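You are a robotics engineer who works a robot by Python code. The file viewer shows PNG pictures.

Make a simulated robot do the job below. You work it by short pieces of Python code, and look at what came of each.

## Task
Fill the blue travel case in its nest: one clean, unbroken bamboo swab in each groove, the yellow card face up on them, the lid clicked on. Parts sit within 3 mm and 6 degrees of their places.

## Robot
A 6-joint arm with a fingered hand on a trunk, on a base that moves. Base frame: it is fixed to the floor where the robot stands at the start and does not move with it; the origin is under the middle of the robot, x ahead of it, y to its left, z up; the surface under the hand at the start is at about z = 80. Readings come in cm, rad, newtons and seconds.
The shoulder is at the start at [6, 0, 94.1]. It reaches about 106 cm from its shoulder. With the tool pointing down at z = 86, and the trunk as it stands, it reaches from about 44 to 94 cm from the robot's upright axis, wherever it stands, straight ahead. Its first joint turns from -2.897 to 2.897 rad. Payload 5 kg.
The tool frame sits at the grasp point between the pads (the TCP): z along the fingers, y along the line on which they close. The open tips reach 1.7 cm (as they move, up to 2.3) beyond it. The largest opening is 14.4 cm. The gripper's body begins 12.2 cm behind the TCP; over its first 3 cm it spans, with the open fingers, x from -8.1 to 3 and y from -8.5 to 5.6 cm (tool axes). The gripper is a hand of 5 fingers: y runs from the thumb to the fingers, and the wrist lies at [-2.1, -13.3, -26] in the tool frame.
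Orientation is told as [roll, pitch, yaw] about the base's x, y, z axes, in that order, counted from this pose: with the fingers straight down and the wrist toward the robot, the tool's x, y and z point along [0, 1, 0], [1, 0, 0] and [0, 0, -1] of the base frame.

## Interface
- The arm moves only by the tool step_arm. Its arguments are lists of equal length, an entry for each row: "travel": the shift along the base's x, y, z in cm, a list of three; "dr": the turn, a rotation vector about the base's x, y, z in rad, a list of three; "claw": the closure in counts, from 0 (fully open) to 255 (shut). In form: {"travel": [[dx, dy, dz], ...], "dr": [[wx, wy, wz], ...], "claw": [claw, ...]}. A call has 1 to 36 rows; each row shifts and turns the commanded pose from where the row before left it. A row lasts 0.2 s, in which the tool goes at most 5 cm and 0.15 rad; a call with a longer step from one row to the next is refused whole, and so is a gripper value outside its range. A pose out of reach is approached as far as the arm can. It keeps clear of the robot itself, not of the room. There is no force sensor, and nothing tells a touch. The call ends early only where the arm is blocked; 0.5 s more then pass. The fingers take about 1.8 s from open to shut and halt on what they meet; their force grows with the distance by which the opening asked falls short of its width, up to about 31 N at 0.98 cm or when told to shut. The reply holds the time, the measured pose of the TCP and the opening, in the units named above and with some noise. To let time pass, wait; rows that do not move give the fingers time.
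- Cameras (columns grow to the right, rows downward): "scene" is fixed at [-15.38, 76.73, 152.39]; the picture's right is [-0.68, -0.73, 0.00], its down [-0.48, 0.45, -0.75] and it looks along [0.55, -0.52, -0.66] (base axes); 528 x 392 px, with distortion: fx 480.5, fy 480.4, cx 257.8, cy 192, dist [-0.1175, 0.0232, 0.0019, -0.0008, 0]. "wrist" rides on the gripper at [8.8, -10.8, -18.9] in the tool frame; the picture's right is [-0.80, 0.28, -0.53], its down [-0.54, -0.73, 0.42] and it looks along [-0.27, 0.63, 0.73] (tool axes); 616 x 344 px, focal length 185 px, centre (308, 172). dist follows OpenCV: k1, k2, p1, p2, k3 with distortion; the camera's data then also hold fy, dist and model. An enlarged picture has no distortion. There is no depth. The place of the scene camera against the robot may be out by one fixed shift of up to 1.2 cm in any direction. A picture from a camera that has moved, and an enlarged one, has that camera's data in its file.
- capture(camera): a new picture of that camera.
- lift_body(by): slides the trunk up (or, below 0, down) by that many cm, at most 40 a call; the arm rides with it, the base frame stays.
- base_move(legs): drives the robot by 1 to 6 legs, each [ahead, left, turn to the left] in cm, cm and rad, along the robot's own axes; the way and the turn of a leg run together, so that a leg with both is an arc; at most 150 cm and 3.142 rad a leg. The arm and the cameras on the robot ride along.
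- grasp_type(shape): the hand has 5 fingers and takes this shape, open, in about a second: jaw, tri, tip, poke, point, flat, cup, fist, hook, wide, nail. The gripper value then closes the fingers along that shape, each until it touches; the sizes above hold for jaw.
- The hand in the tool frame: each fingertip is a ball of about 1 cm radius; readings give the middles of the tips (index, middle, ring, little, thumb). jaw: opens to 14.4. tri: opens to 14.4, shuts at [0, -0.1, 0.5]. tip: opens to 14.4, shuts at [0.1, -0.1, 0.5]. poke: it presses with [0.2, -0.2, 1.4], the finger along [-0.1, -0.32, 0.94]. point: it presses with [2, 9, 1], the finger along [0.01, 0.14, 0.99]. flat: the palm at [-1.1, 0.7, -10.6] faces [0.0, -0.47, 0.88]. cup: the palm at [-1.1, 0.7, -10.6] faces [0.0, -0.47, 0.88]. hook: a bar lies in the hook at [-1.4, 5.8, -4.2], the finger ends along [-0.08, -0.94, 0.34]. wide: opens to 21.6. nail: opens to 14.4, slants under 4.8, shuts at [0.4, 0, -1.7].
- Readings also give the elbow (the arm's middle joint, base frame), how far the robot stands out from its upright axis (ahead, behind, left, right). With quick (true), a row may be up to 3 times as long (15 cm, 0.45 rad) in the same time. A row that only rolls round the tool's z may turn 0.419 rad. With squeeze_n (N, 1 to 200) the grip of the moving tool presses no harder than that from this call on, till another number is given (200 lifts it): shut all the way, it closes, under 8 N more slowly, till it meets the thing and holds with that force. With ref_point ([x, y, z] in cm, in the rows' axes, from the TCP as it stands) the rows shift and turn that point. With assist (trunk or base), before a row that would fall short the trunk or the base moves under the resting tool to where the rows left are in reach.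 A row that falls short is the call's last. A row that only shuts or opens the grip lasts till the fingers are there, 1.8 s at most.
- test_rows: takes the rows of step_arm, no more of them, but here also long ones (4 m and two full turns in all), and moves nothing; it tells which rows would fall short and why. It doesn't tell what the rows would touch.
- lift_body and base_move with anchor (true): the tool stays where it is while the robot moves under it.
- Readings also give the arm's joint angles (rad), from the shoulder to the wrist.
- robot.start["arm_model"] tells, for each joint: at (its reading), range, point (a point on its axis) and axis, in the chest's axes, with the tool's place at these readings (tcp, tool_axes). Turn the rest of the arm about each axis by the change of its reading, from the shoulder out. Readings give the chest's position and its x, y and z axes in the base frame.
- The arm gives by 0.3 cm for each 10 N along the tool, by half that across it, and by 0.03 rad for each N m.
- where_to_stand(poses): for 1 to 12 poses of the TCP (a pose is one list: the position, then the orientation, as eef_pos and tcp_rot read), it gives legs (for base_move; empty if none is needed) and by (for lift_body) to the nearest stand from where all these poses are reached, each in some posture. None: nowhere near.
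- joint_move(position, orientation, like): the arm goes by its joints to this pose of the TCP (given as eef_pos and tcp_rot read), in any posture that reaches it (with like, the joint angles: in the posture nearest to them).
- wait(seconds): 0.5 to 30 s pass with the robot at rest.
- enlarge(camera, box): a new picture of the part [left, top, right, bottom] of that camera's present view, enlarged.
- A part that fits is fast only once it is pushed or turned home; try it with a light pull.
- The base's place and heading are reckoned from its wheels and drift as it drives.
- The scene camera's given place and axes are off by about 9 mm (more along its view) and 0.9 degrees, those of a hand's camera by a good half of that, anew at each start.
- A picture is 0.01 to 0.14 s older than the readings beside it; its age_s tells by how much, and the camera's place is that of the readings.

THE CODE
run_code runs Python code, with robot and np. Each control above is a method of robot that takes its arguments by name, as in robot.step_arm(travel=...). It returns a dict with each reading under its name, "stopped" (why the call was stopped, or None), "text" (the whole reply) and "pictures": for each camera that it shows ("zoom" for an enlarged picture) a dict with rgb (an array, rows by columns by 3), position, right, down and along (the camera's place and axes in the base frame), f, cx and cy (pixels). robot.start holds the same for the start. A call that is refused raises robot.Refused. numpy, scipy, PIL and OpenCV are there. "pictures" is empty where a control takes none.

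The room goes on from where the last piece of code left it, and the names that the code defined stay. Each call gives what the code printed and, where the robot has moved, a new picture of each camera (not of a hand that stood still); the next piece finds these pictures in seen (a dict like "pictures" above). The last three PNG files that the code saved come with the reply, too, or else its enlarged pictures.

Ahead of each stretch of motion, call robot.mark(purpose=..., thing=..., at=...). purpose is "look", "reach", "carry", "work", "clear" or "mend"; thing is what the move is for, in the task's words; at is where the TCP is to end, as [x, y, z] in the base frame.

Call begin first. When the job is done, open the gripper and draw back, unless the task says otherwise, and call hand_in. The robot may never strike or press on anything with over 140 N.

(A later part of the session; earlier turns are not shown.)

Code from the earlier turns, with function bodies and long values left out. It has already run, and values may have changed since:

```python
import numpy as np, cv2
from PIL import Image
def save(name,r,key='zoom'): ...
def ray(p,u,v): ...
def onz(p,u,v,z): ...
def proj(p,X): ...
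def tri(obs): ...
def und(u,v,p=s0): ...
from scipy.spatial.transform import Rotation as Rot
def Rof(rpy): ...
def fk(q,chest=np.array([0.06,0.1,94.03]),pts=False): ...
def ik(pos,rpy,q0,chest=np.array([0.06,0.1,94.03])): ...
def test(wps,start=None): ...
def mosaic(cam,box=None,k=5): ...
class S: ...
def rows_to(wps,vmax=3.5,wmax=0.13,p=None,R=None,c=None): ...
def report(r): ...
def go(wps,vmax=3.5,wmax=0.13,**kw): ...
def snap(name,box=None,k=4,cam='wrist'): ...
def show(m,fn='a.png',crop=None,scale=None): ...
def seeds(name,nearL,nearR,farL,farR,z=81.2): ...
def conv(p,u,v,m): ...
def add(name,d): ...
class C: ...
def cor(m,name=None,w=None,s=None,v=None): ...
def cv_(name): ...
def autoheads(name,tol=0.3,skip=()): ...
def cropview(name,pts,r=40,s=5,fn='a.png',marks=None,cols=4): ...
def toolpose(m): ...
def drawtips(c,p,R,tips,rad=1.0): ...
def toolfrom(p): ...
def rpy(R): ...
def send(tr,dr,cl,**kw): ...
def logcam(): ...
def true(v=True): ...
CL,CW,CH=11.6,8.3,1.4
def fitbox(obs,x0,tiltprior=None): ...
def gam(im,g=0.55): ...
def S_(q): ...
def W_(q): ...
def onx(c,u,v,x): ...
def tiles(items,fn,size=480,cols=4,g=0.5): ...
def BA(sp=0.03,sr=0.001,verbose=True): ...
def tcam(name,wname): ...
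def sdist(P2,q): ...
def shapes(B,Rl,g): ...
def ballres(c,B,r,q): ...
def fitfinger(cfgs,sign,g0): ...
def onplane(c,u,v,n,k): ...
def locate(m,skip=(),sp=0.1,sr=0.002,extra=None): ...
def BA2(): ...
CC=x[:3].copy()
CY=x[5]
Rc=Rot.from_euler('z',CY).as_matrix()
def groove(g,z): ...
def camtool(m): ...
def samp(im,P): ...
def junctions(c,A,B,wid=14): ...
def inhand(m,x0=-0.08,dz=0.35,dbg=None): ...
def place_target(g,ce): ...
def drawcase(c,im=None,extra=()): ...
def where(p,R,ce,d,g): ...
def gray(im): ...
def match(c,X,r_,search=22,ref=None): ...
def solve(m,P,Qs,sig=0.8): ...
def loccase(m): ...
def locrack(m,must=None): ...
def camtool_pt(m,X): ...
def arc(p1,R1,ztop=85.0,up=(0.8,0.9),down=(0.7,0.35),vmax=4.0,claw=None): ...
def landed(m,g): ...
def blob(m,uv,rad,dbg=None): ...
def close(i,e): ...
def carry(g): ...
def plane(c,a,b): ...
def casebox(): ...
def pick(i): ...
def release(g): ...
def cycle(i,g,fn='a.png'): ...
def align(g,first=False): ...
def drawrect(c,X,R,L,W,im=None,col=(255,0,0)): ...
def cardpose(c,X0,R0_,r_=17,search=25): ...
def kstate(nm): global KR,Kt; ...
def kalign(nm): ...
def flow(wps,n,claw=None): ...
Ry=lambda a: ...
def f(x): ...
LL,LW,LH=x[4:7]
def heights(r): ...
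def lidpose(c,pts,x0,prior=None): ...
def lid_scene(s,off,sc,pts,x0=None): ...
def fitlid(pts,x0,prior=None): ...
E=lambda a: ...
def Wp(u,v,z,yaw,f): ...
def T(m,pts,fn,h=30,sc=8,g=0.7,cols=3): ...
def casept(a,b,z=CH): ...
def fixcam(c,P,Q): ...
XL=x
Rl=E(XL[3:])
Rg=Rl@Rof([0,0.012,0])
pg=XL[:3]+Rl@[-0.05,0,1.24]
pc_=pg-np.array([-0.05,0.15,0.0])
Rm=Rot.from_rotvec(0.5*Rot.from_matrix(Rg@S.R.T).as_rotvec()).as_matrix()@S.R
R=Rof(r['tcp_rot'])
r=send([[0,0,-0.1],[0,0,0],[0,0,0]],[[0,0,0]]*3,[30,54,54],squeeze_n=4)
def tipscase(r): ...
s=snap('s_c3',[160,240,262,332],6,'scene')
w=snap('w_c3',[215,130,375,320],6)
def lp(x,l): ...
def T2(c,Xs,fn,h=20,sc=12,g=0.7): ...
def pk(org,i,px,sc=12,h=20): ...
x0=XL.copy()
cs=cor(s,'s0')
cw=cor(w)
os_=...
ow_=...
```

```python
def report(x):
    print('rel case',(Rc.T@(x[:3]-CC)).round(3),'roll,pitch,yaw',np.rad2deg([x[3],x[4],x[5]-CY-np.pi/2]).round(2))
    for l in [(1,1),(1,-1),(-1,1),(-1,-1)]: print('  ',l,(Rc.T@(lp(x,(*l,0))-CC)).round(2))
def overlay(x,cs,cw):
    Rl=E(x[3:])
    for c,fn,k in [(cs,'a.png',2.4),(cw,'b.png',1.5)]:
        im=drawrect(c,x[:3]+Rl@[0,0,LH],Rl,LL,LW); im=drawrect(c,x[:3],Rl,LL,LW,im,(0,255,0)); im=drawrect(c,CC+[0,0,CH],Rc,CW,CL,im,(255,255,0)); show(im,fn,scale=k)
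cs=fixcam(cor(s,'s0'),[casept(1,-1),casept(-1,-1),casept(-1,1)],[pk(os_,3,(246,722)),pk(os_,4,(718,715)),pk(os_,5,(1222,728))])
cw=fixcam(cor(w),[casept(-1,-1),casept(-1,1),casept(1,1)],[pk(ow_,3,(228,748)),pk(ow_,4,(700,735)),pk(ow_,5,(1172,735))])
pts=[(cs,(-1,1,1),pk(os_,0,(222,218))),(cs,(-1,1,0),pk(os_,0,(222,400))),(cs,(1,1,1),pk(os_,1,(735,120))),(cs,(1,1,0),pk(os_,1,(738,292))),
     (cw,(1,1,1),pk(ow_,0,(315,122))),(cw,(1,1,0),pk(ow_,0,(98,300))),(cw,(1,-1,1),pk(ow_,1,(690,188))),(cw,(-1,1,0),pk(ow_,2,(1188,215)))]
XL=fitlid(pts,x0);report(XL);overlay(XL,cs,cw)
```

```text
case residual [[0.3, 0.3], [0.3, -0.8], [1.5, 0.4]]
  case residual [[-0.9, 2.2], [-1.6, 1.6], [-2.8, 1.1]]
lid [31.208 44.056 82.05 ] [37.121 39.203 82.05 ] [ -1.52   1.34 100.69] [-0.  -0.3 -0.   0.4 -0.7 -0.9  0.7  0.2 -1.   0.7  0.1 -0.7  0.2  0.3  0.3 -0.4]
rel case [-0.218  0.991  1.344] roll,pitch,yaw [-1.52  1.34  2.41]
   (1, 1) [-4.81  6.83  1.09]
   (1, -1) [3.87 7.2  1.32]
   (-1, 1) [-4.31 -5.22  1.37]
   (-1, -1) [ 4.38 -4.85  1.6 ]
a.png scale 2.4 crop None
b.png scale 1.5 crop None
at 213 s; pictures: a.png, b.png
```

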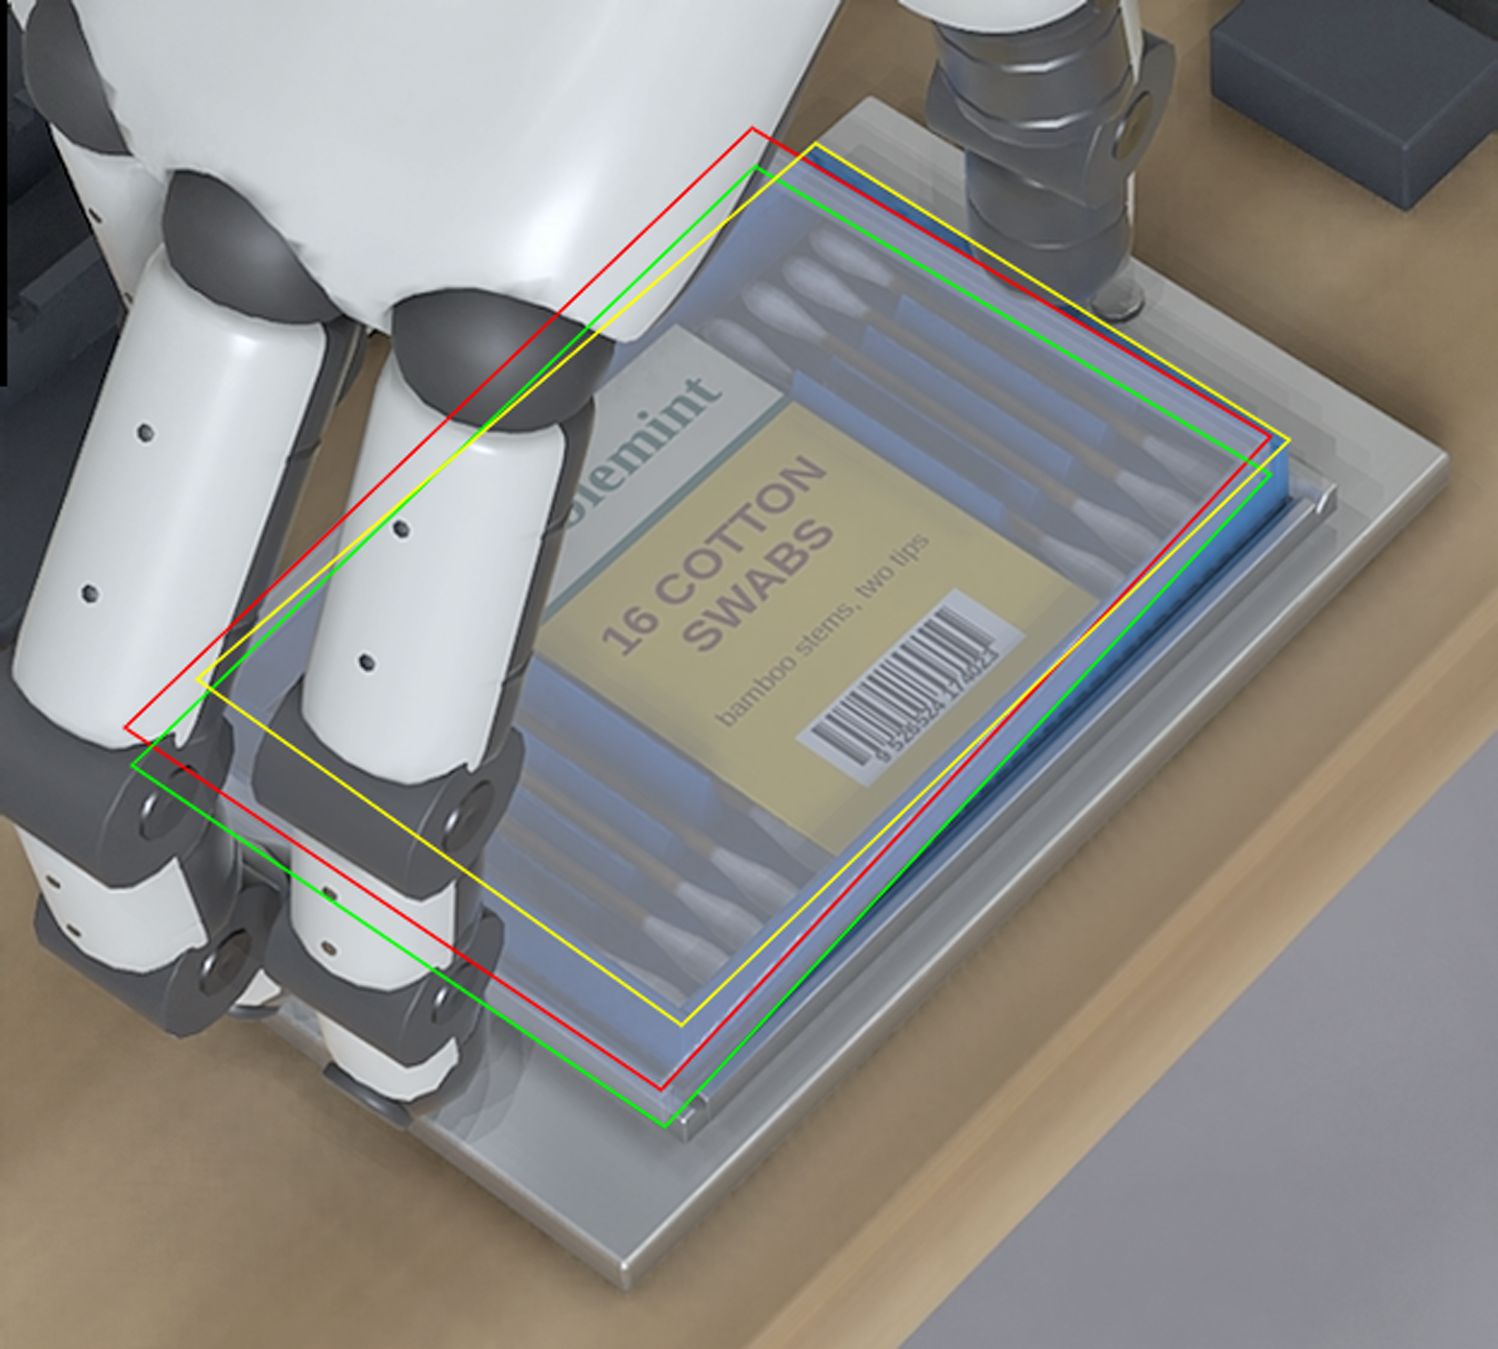

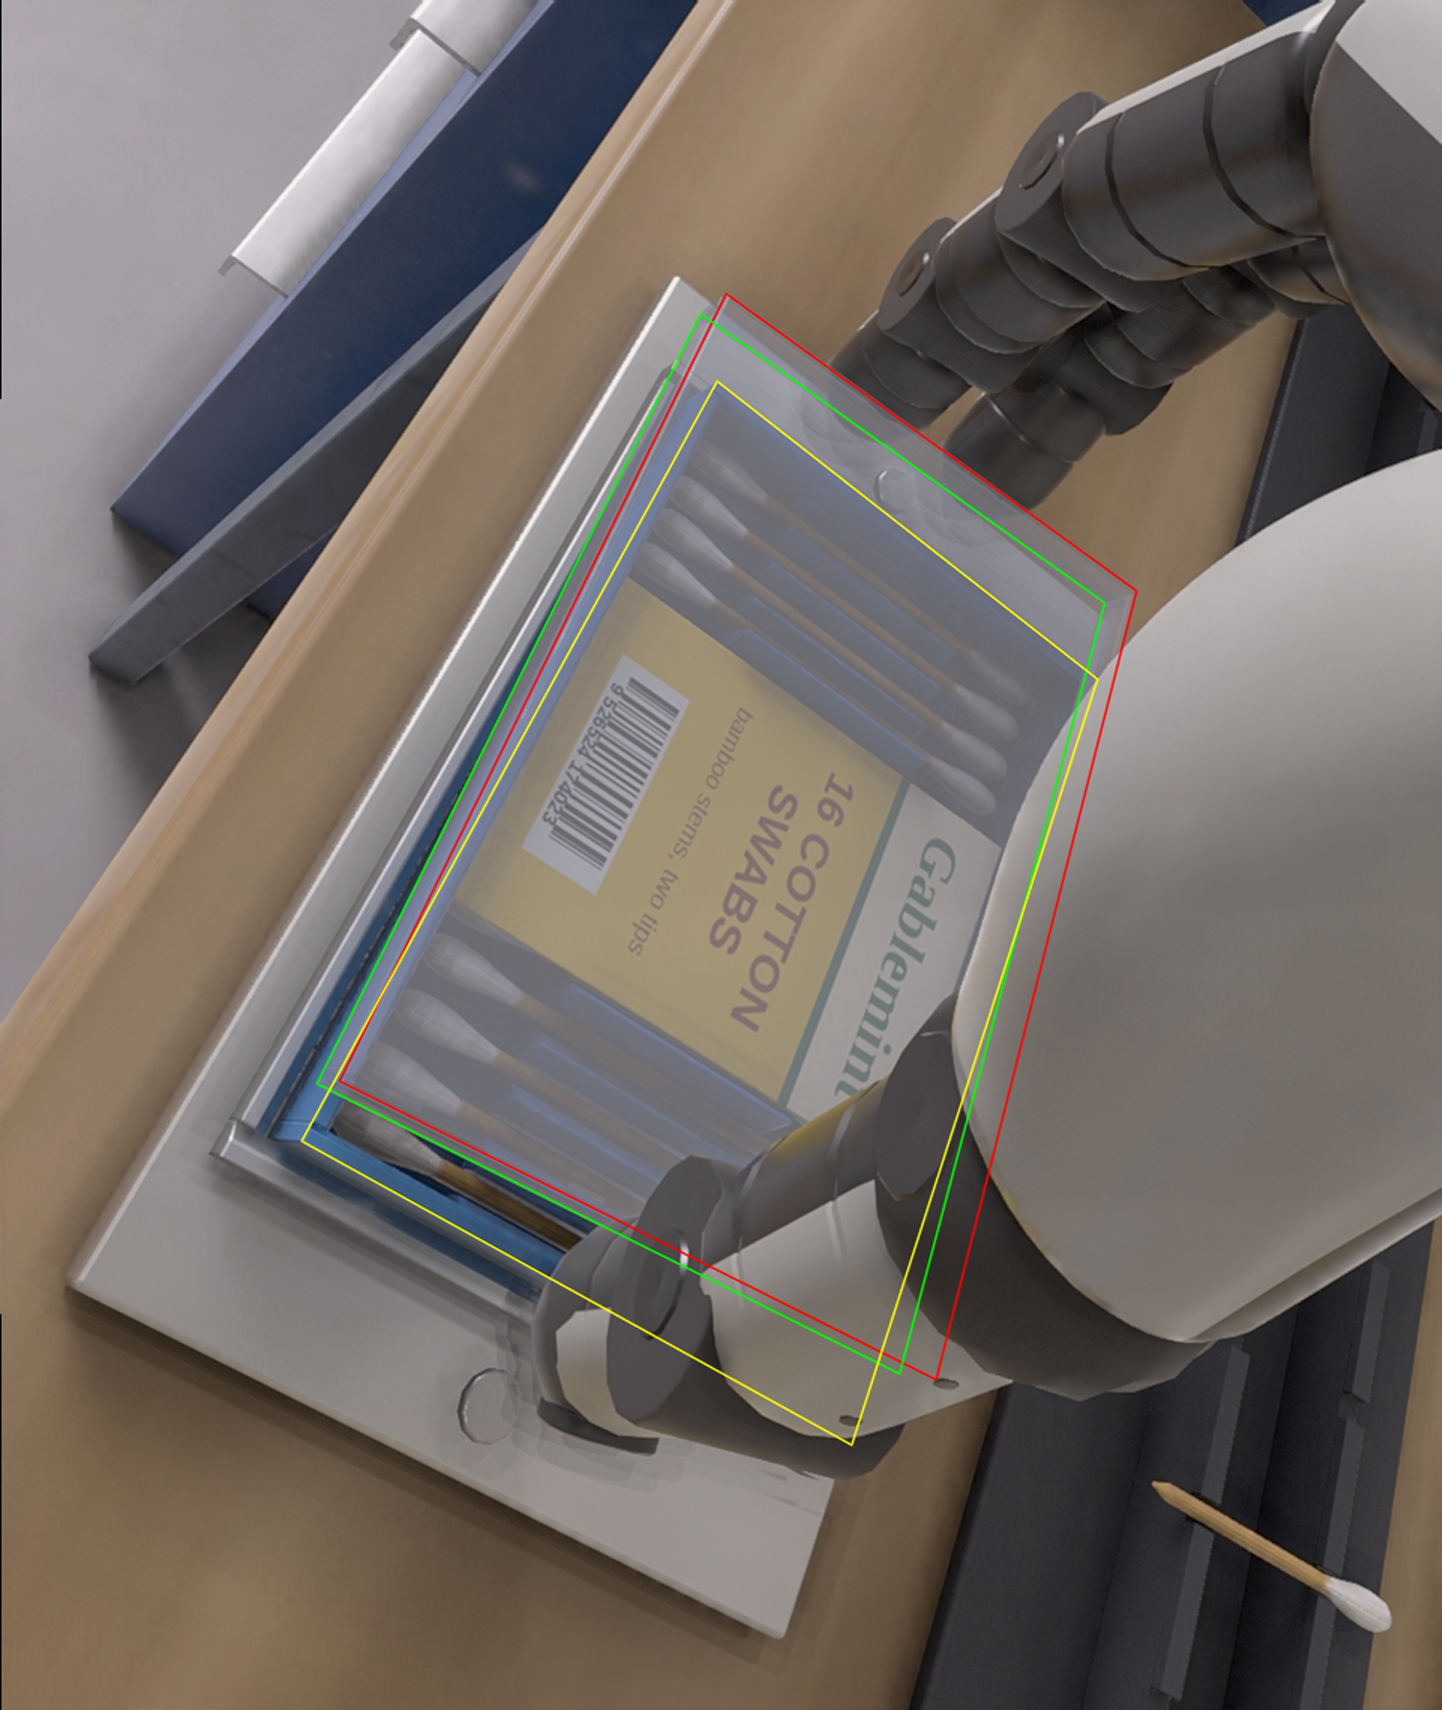

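```python
def lidto(x,rel,ang):
    """command pose that takes the held lid from pose x to rel (case frame), ang (deg)"""
    Rn=E([np.deg2rad(ang[0]),np.deg2rad(ang[1]),CY+np.pi/2+np.deg2rad(ang[2])]);dR=Rn@E(x[3:]).T
    return CC+Rc@np.array(rel)+dR@(S.p-x[:3]),dR@S.R
pA,RA=lidto(XL,[-0.16,0.85,1.47],[-1.5,1.5,1.6]);pB,RB=lidto(XL,[0.02,-0.03,1.47],[-1.5,1.7,0])
print(pA,pB,rpy(RB))
robot.mark(purpose='carry',thing='lid',at=[float(pB[0]),float(pB[1]),82.6])
r=go([(pA,RA,None),(pB,RB,None,0.45)]);tipscase(r)
x0=np.r_[CC+Rc@[0.02,-0.03,1.47],np.deg2rad([-1.5,1.7]),CY+np.pi/2]
s=snap('s_c4',[160,240,262,332],6,'scene'); w=snap('w_c4',[215,130,375,320],6)
show(s,'a.png',scale=2.2);show(w,'b.png',scale=1.3)
```

```text
[31.278 43.932 83.269] [31.583 43.091 83.269] [-0.071  0.083  1.704]
Traceback (most recent call last):
  File "code11", line 31, in go
    tr,dr,cl,*_=rows_to(wps,vmax,wmax); return send(tr,dr,cl,**kw)
                                               ~~~~^^^^^^^^^^^^^^^
  File "code20", line 3, in send
    r=_send(tr,dr,cl,**kw); logcam(); return r
  File "code11", line 27, in send
    S.claw=cl[-1]; S.last=r; S.log.append((S.p.copy(),S.R.copy(),{k:v for k,v in r.items() if k!='pictures'})); report(r)
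                                                                                                                ~~~~~~^^^
  File "code97", line 3, in report
    print('rel case',(Rc.T@(x[:3]-CC)).round(3),'roll,pitch,yaw',np.rad2deg([x[3],x[4],x[5]-CY-np.pi/2]).round(2))
                            ~^^^^
KeyError: slice(None, 3, None)
at 214 s; pictures: scene, wrist
```

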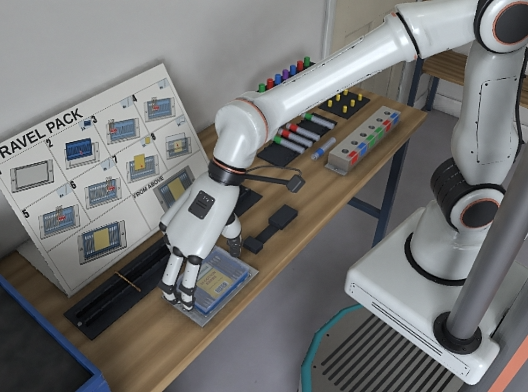

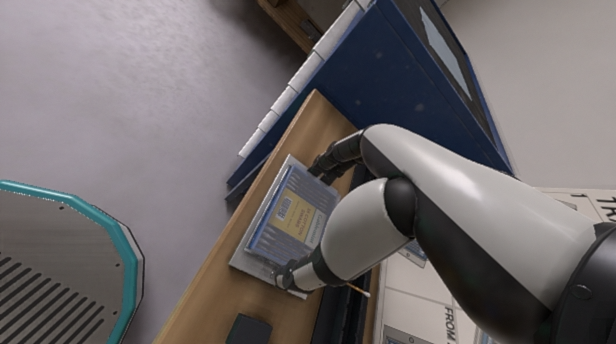

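```python
lidrep=report
def report(r): print('t',r['clock'],'pos',r['eef_pos'],'rot',r['tcp_rot'],'w',r['width'],'cmd',S.p.round(3),'stopped',r['stopped'])
r=S.last;report(r);print(rpy(S.R));tipscase(r)
x0=np.r_[CC+Rc@[0.02,-0.03,1.47],np.deg2rad([-1.5,1.7]),CY+np.pi/2]
s=snap('s_c4',[160,240,262,332],6,'scene'); w=snap('w_c4',[215,130,375,320],6)
show(s,'a.png',scale=2.2);show(w,'b.png',scale=1.3)
```

```text
t 213.5 pos [31.62, 43.16, 83.34] rot [-0.074, 0.082, 1.704] w 12.05 cmd [31.583 43.091 83.269] stopped None
[-0.071  0.083  1.704]
  tips in case frame [[-1.06, 6.77, 1.37], [1.49, 6.8, 1.53], [0.11, -7.14, 2.74]]
a.png scale 2.2 crop None
b.png scale 1.3 crop None
at 214 s; pictures: a.png, b.png
```

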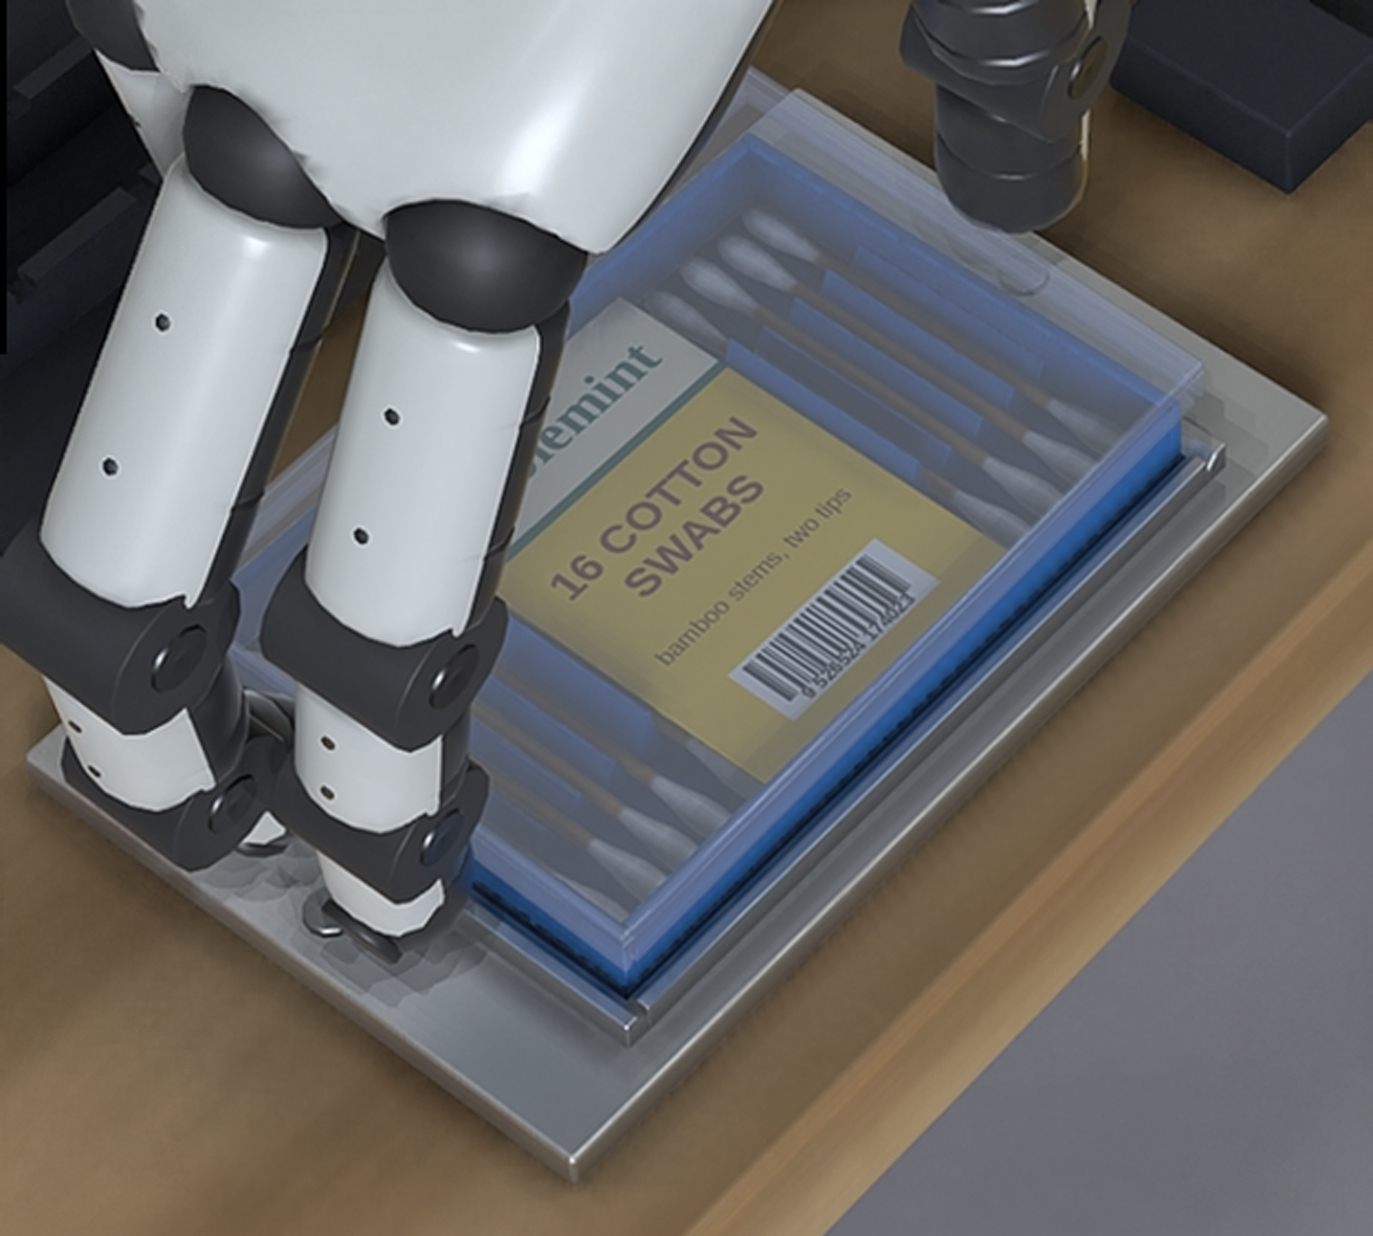

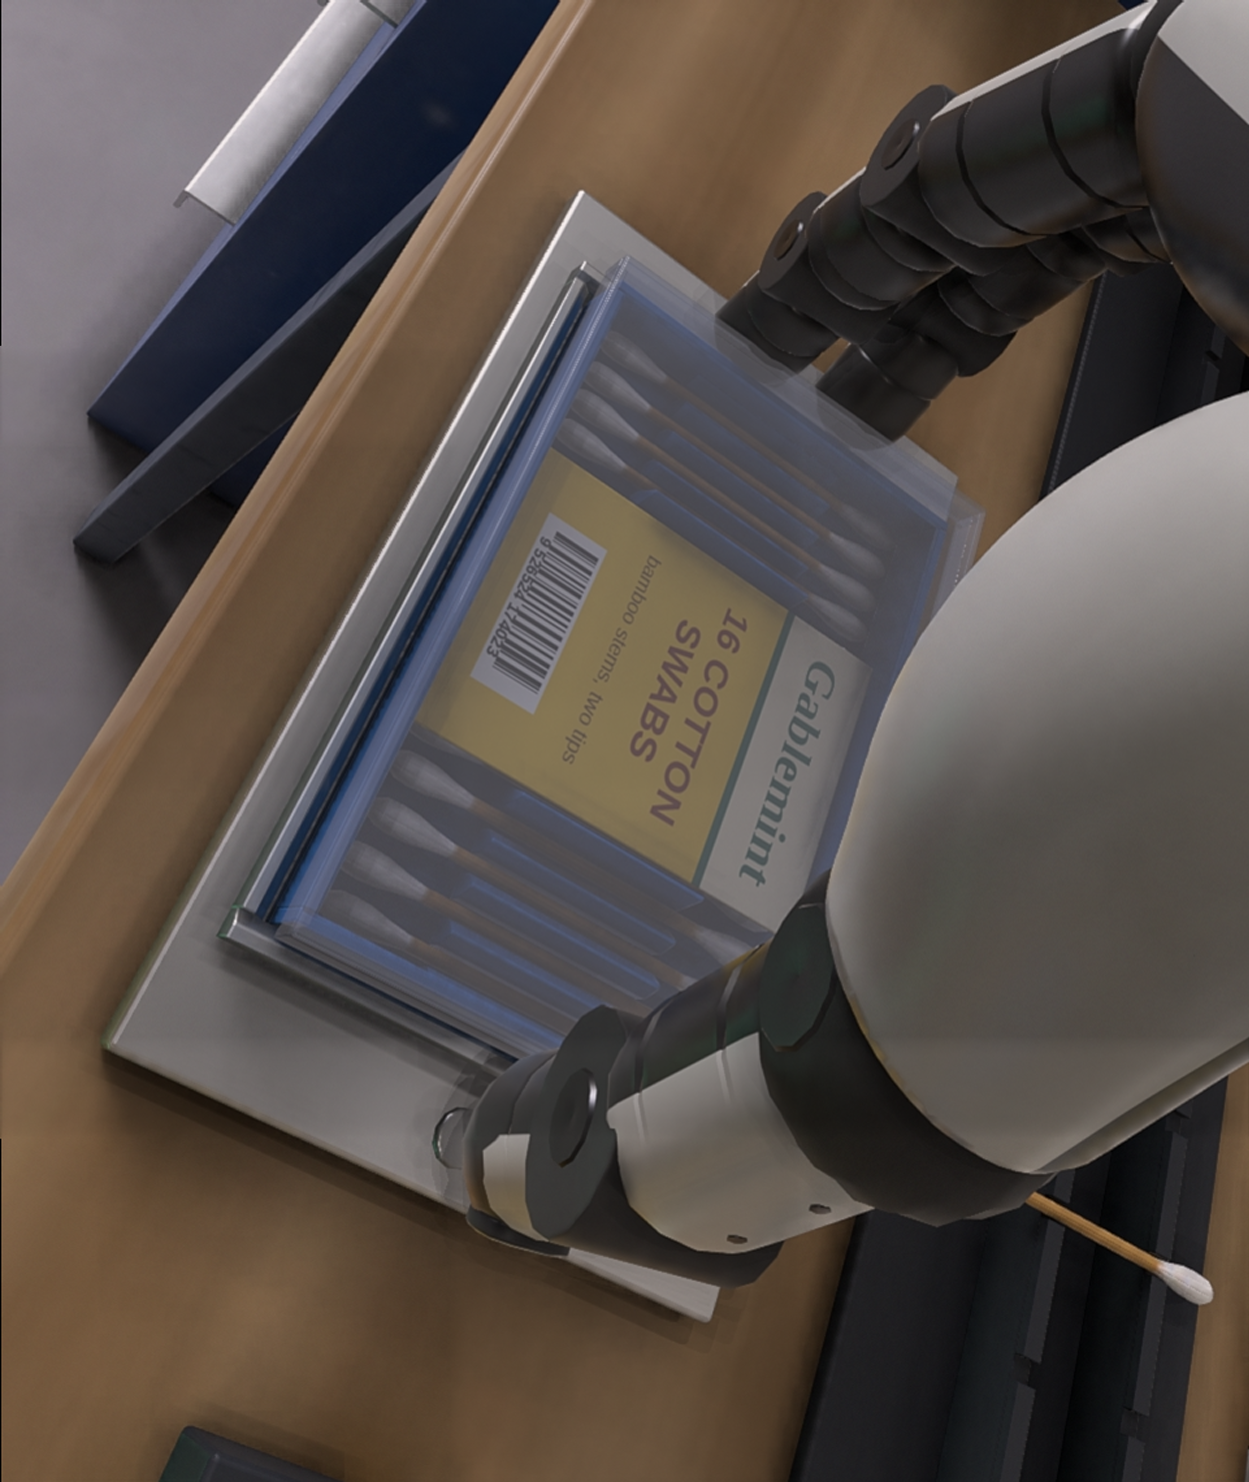

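```python
cs=cor(s,'s0');cw=cor(w)
os_=T2(cs,[('L-1,1t',lp(x0,(-1,1,.7))),('L1,1t',lp(x0,(1,1,.6))),('L-1,-1t',lp(x0,(-1,-1,1))),('C1,-1',casept(1,-1)),('C-1,-1',casept(-1,-1)),('C-1,1',casept(-1,1))],'a.png')
ow_=T2(cw,[('L1,1t',lp(x0,(1,1,.7))),('L1,-1t',lp(x0,(1,-1,1))),('L-1,1b',lp(x0,(-1,1,0))),('C-1,-1',casept(-1,-1)),('C-1,1',casept(-1,1)),('C1,1',casept(1,1))],'b.png')
```

```text
at 214 s; pictures: a.png, b.png
```

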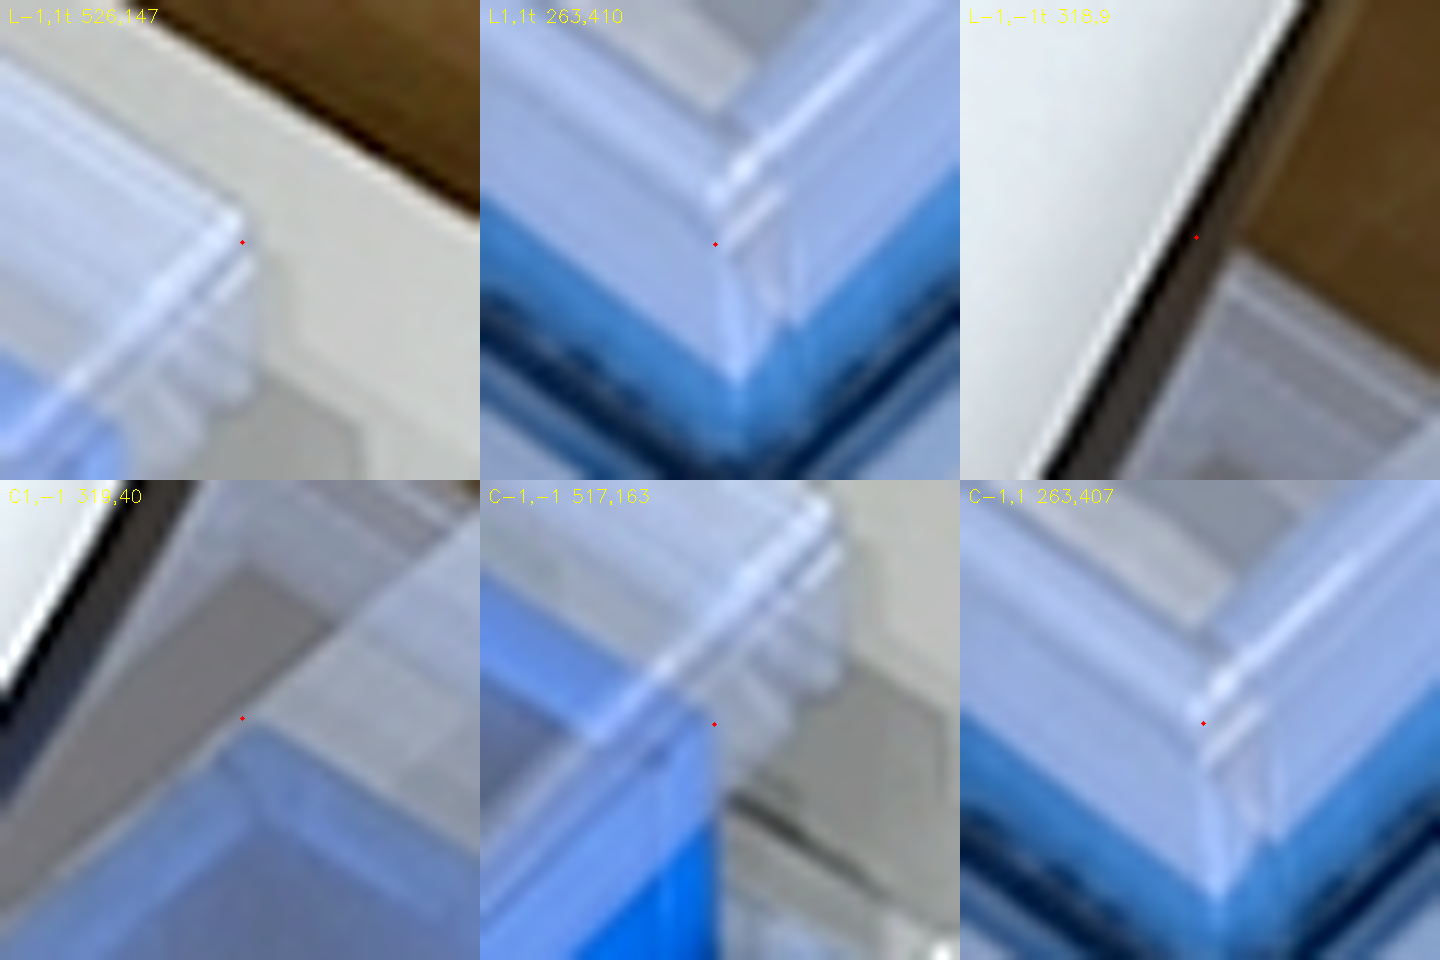

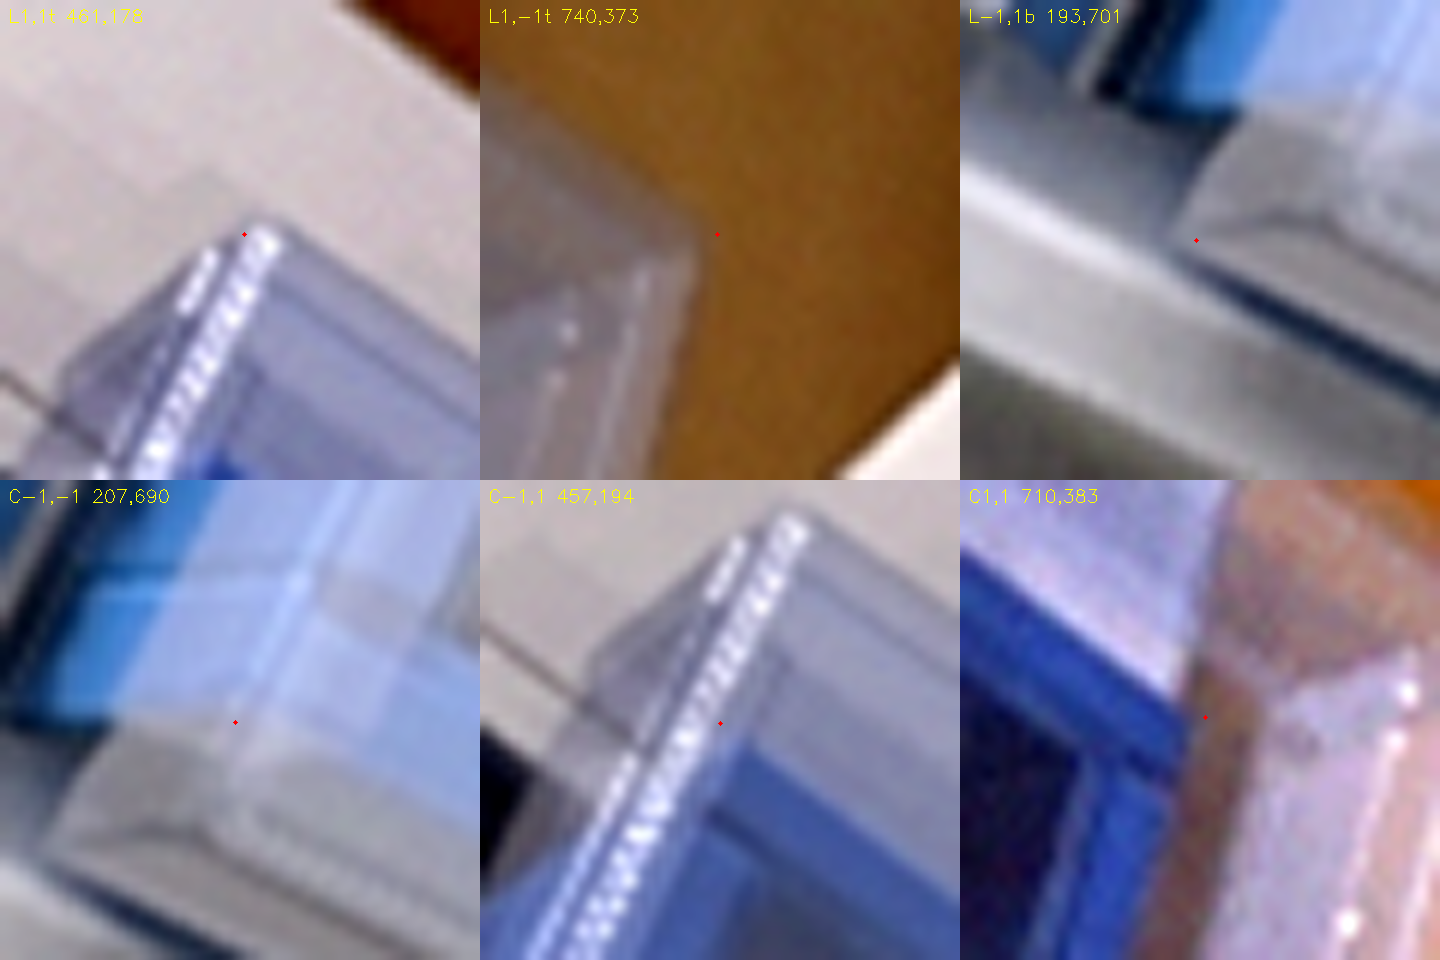

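```python
cs=fixcam(cor(s,'s0'),[casept(1,-1),casept(-1,-1),casept(-1,1)],[pk(os_,3,(246,722)),pk(os_,4,(718,715)),pk(os_,5,(1222,728))])
cw=fixcam(cor(w),[casept(-1,-1),casept(-1,1),casept(1,1)],[pk(ow_,3,(235,730)),pk(ow_,4,(728,728)),pk(ow_,5,(1192,715))])
pts=[(cs,(-1,1,1),pk(os_,0,(255,215))),(cs,(-1,1,0),pk(os_,0,(254,398))),(cs,(1,1,1),pk(os_,1,(725,215))),(cs,(1,1,0),pk(os_,1,(735,392))),(cs,(-1,-1,1),pk(os_,2,(1200,225))),
     (cw,(1,1,1),pk(ow_,0,(262,212))),(cw,(1,1,0),pk(ow_,0,(55,380))),(cw,(1,-1,1),pk(ow_,1,(702,222))),(cw,(-1,1,0),pk(ow_,2,(1165,255)))]
XL=fitlid(pts,x0);lidrep(XL);overlay(XL,cs,cw)
```

```text
case residual [[0.3, 0.3], [0.3, -0.8], [1.5, 0.4]]
  case residual [[-0.1, 0.6], [0.6, 0.4], [-1.1, -0.2]]
lid [31.589 43.081 82.122] [37.361 38.185 82.122] [-2.53  1.92 98.34] [-0.1 -0.1 -0.3  0.1  0.1 -0.3  0.7 -0.   0.4  0.4 -0.7  0.2  0.1 -0.   0.5  0.5  0.5 -0.5]
rel case [ 0.019 -0.029  1.415] roll,pitch,yaw [-2.53  1.92  0.06]
   (1, 1) [-4.33  5.99  1.02]
   (1, -1) [4.36 6.01 1.41]
   (-1, 1) [-4.32 -6.07  1.42]
   (-1, -1) [ 4.37 -6.05  1.81]
a.png scale 2.4 crop None
b.png scale 1.5 crop None
at 214 s; pictures: a.png, b.png
```

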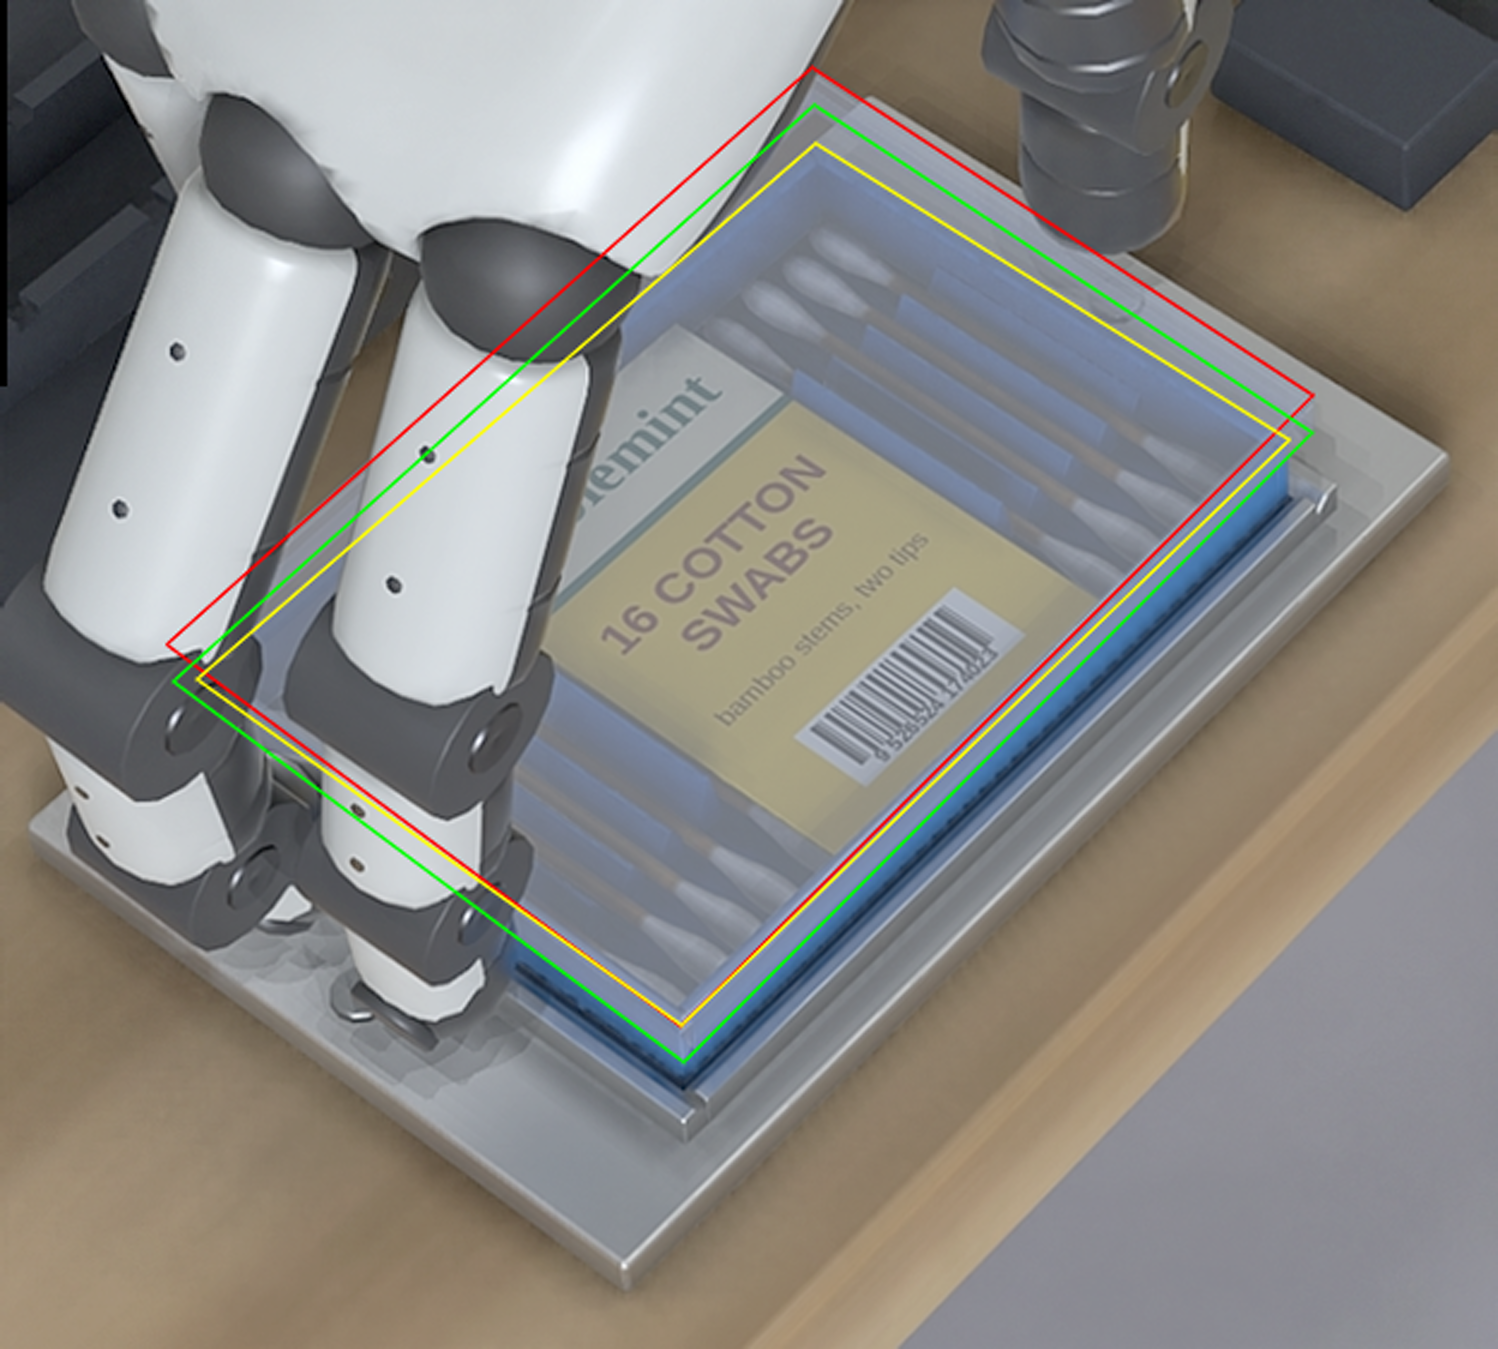

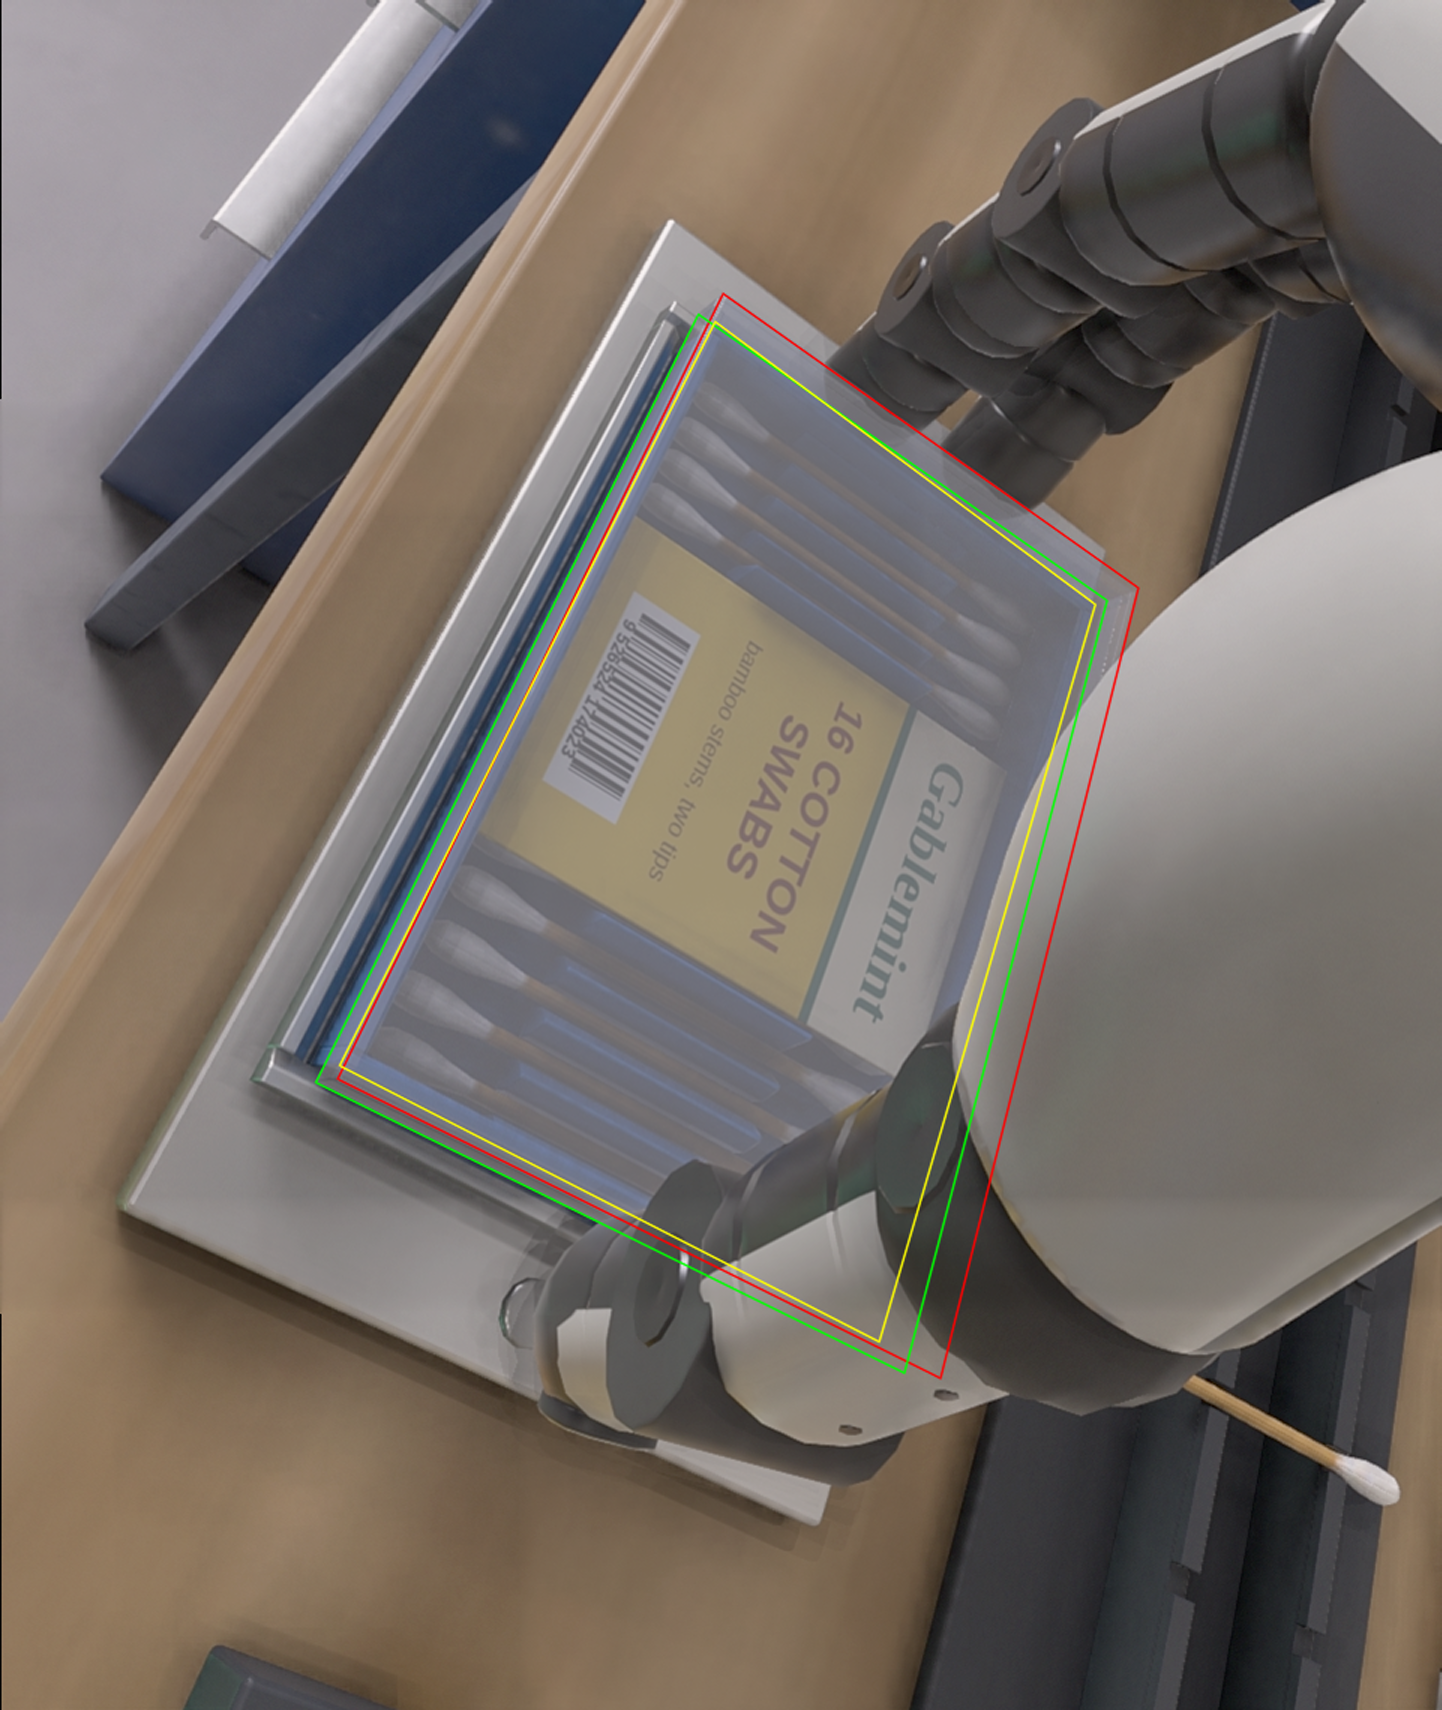

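```python
pA,RA=lidto(XL,[0.01,-0.01,1.24],[-1.5,1.2,0]);pB,RB=lidto(XL,[0.0,0.0,1.03],[0,0,0])
print(pA,pB,rpy(RB))
r=go([(pA,RA,None),(pB,RB,None,0.15)]);tipscase(r)
x0=np.r_[CC+Rc@[0,0,1.03],0,0,CY+np.pi/2]
s=snap('s_c5',[160,240,262,332],6,'scene'); w=snap('w_c5',[215,130,375,320],6)
cs=cor(s,'s0');cw=cor(w)
show(s,'c.png',scale=2.2)
os_=T2(cs,[('L-1,1t',lp(x0,(-1,1,.7))),('L1,1t',lp(x0,(1,1,.6))),('L-1,-1t',lp(x0,(-1,-1,1))),('C1,-1',casept(1,-1)),('C-1,-1',casept(-1,-1)),('C-1,1',casept(-1,1))],'a.png')
ow_=T2(cw,[('L1,1t',lp(x0,(1,1,.7))),('L1,-1t',lp(x0,(1,-1,1))),('L-1,1b',lp(x0,(-1,1,0))),('C-1,-1',casept(-1,-1)),('C-1,1',casept(-1,1)),('C1,1',casept(1,1))],'b.png')
```

```text
[31.593 43.097 83.094] [31.615 43.086 82.883] [-0.026  0.05   1.705]
t 214.7 pos [31.64, 43.08, 82.82] rot [-0.024, 0.049, 1.708] w 12.06 cmd [31.615 43.086 82.883] stopped None
  tips in case frame [[-1.12, 6.72, 1.13], [1.44, 6.75, 1.17], [-0.0, -7.04, 1.97]]
c.png scale 2.2 crop None
at 215 s; pictures: scene, wrist, c.png, a.png, b.png
```

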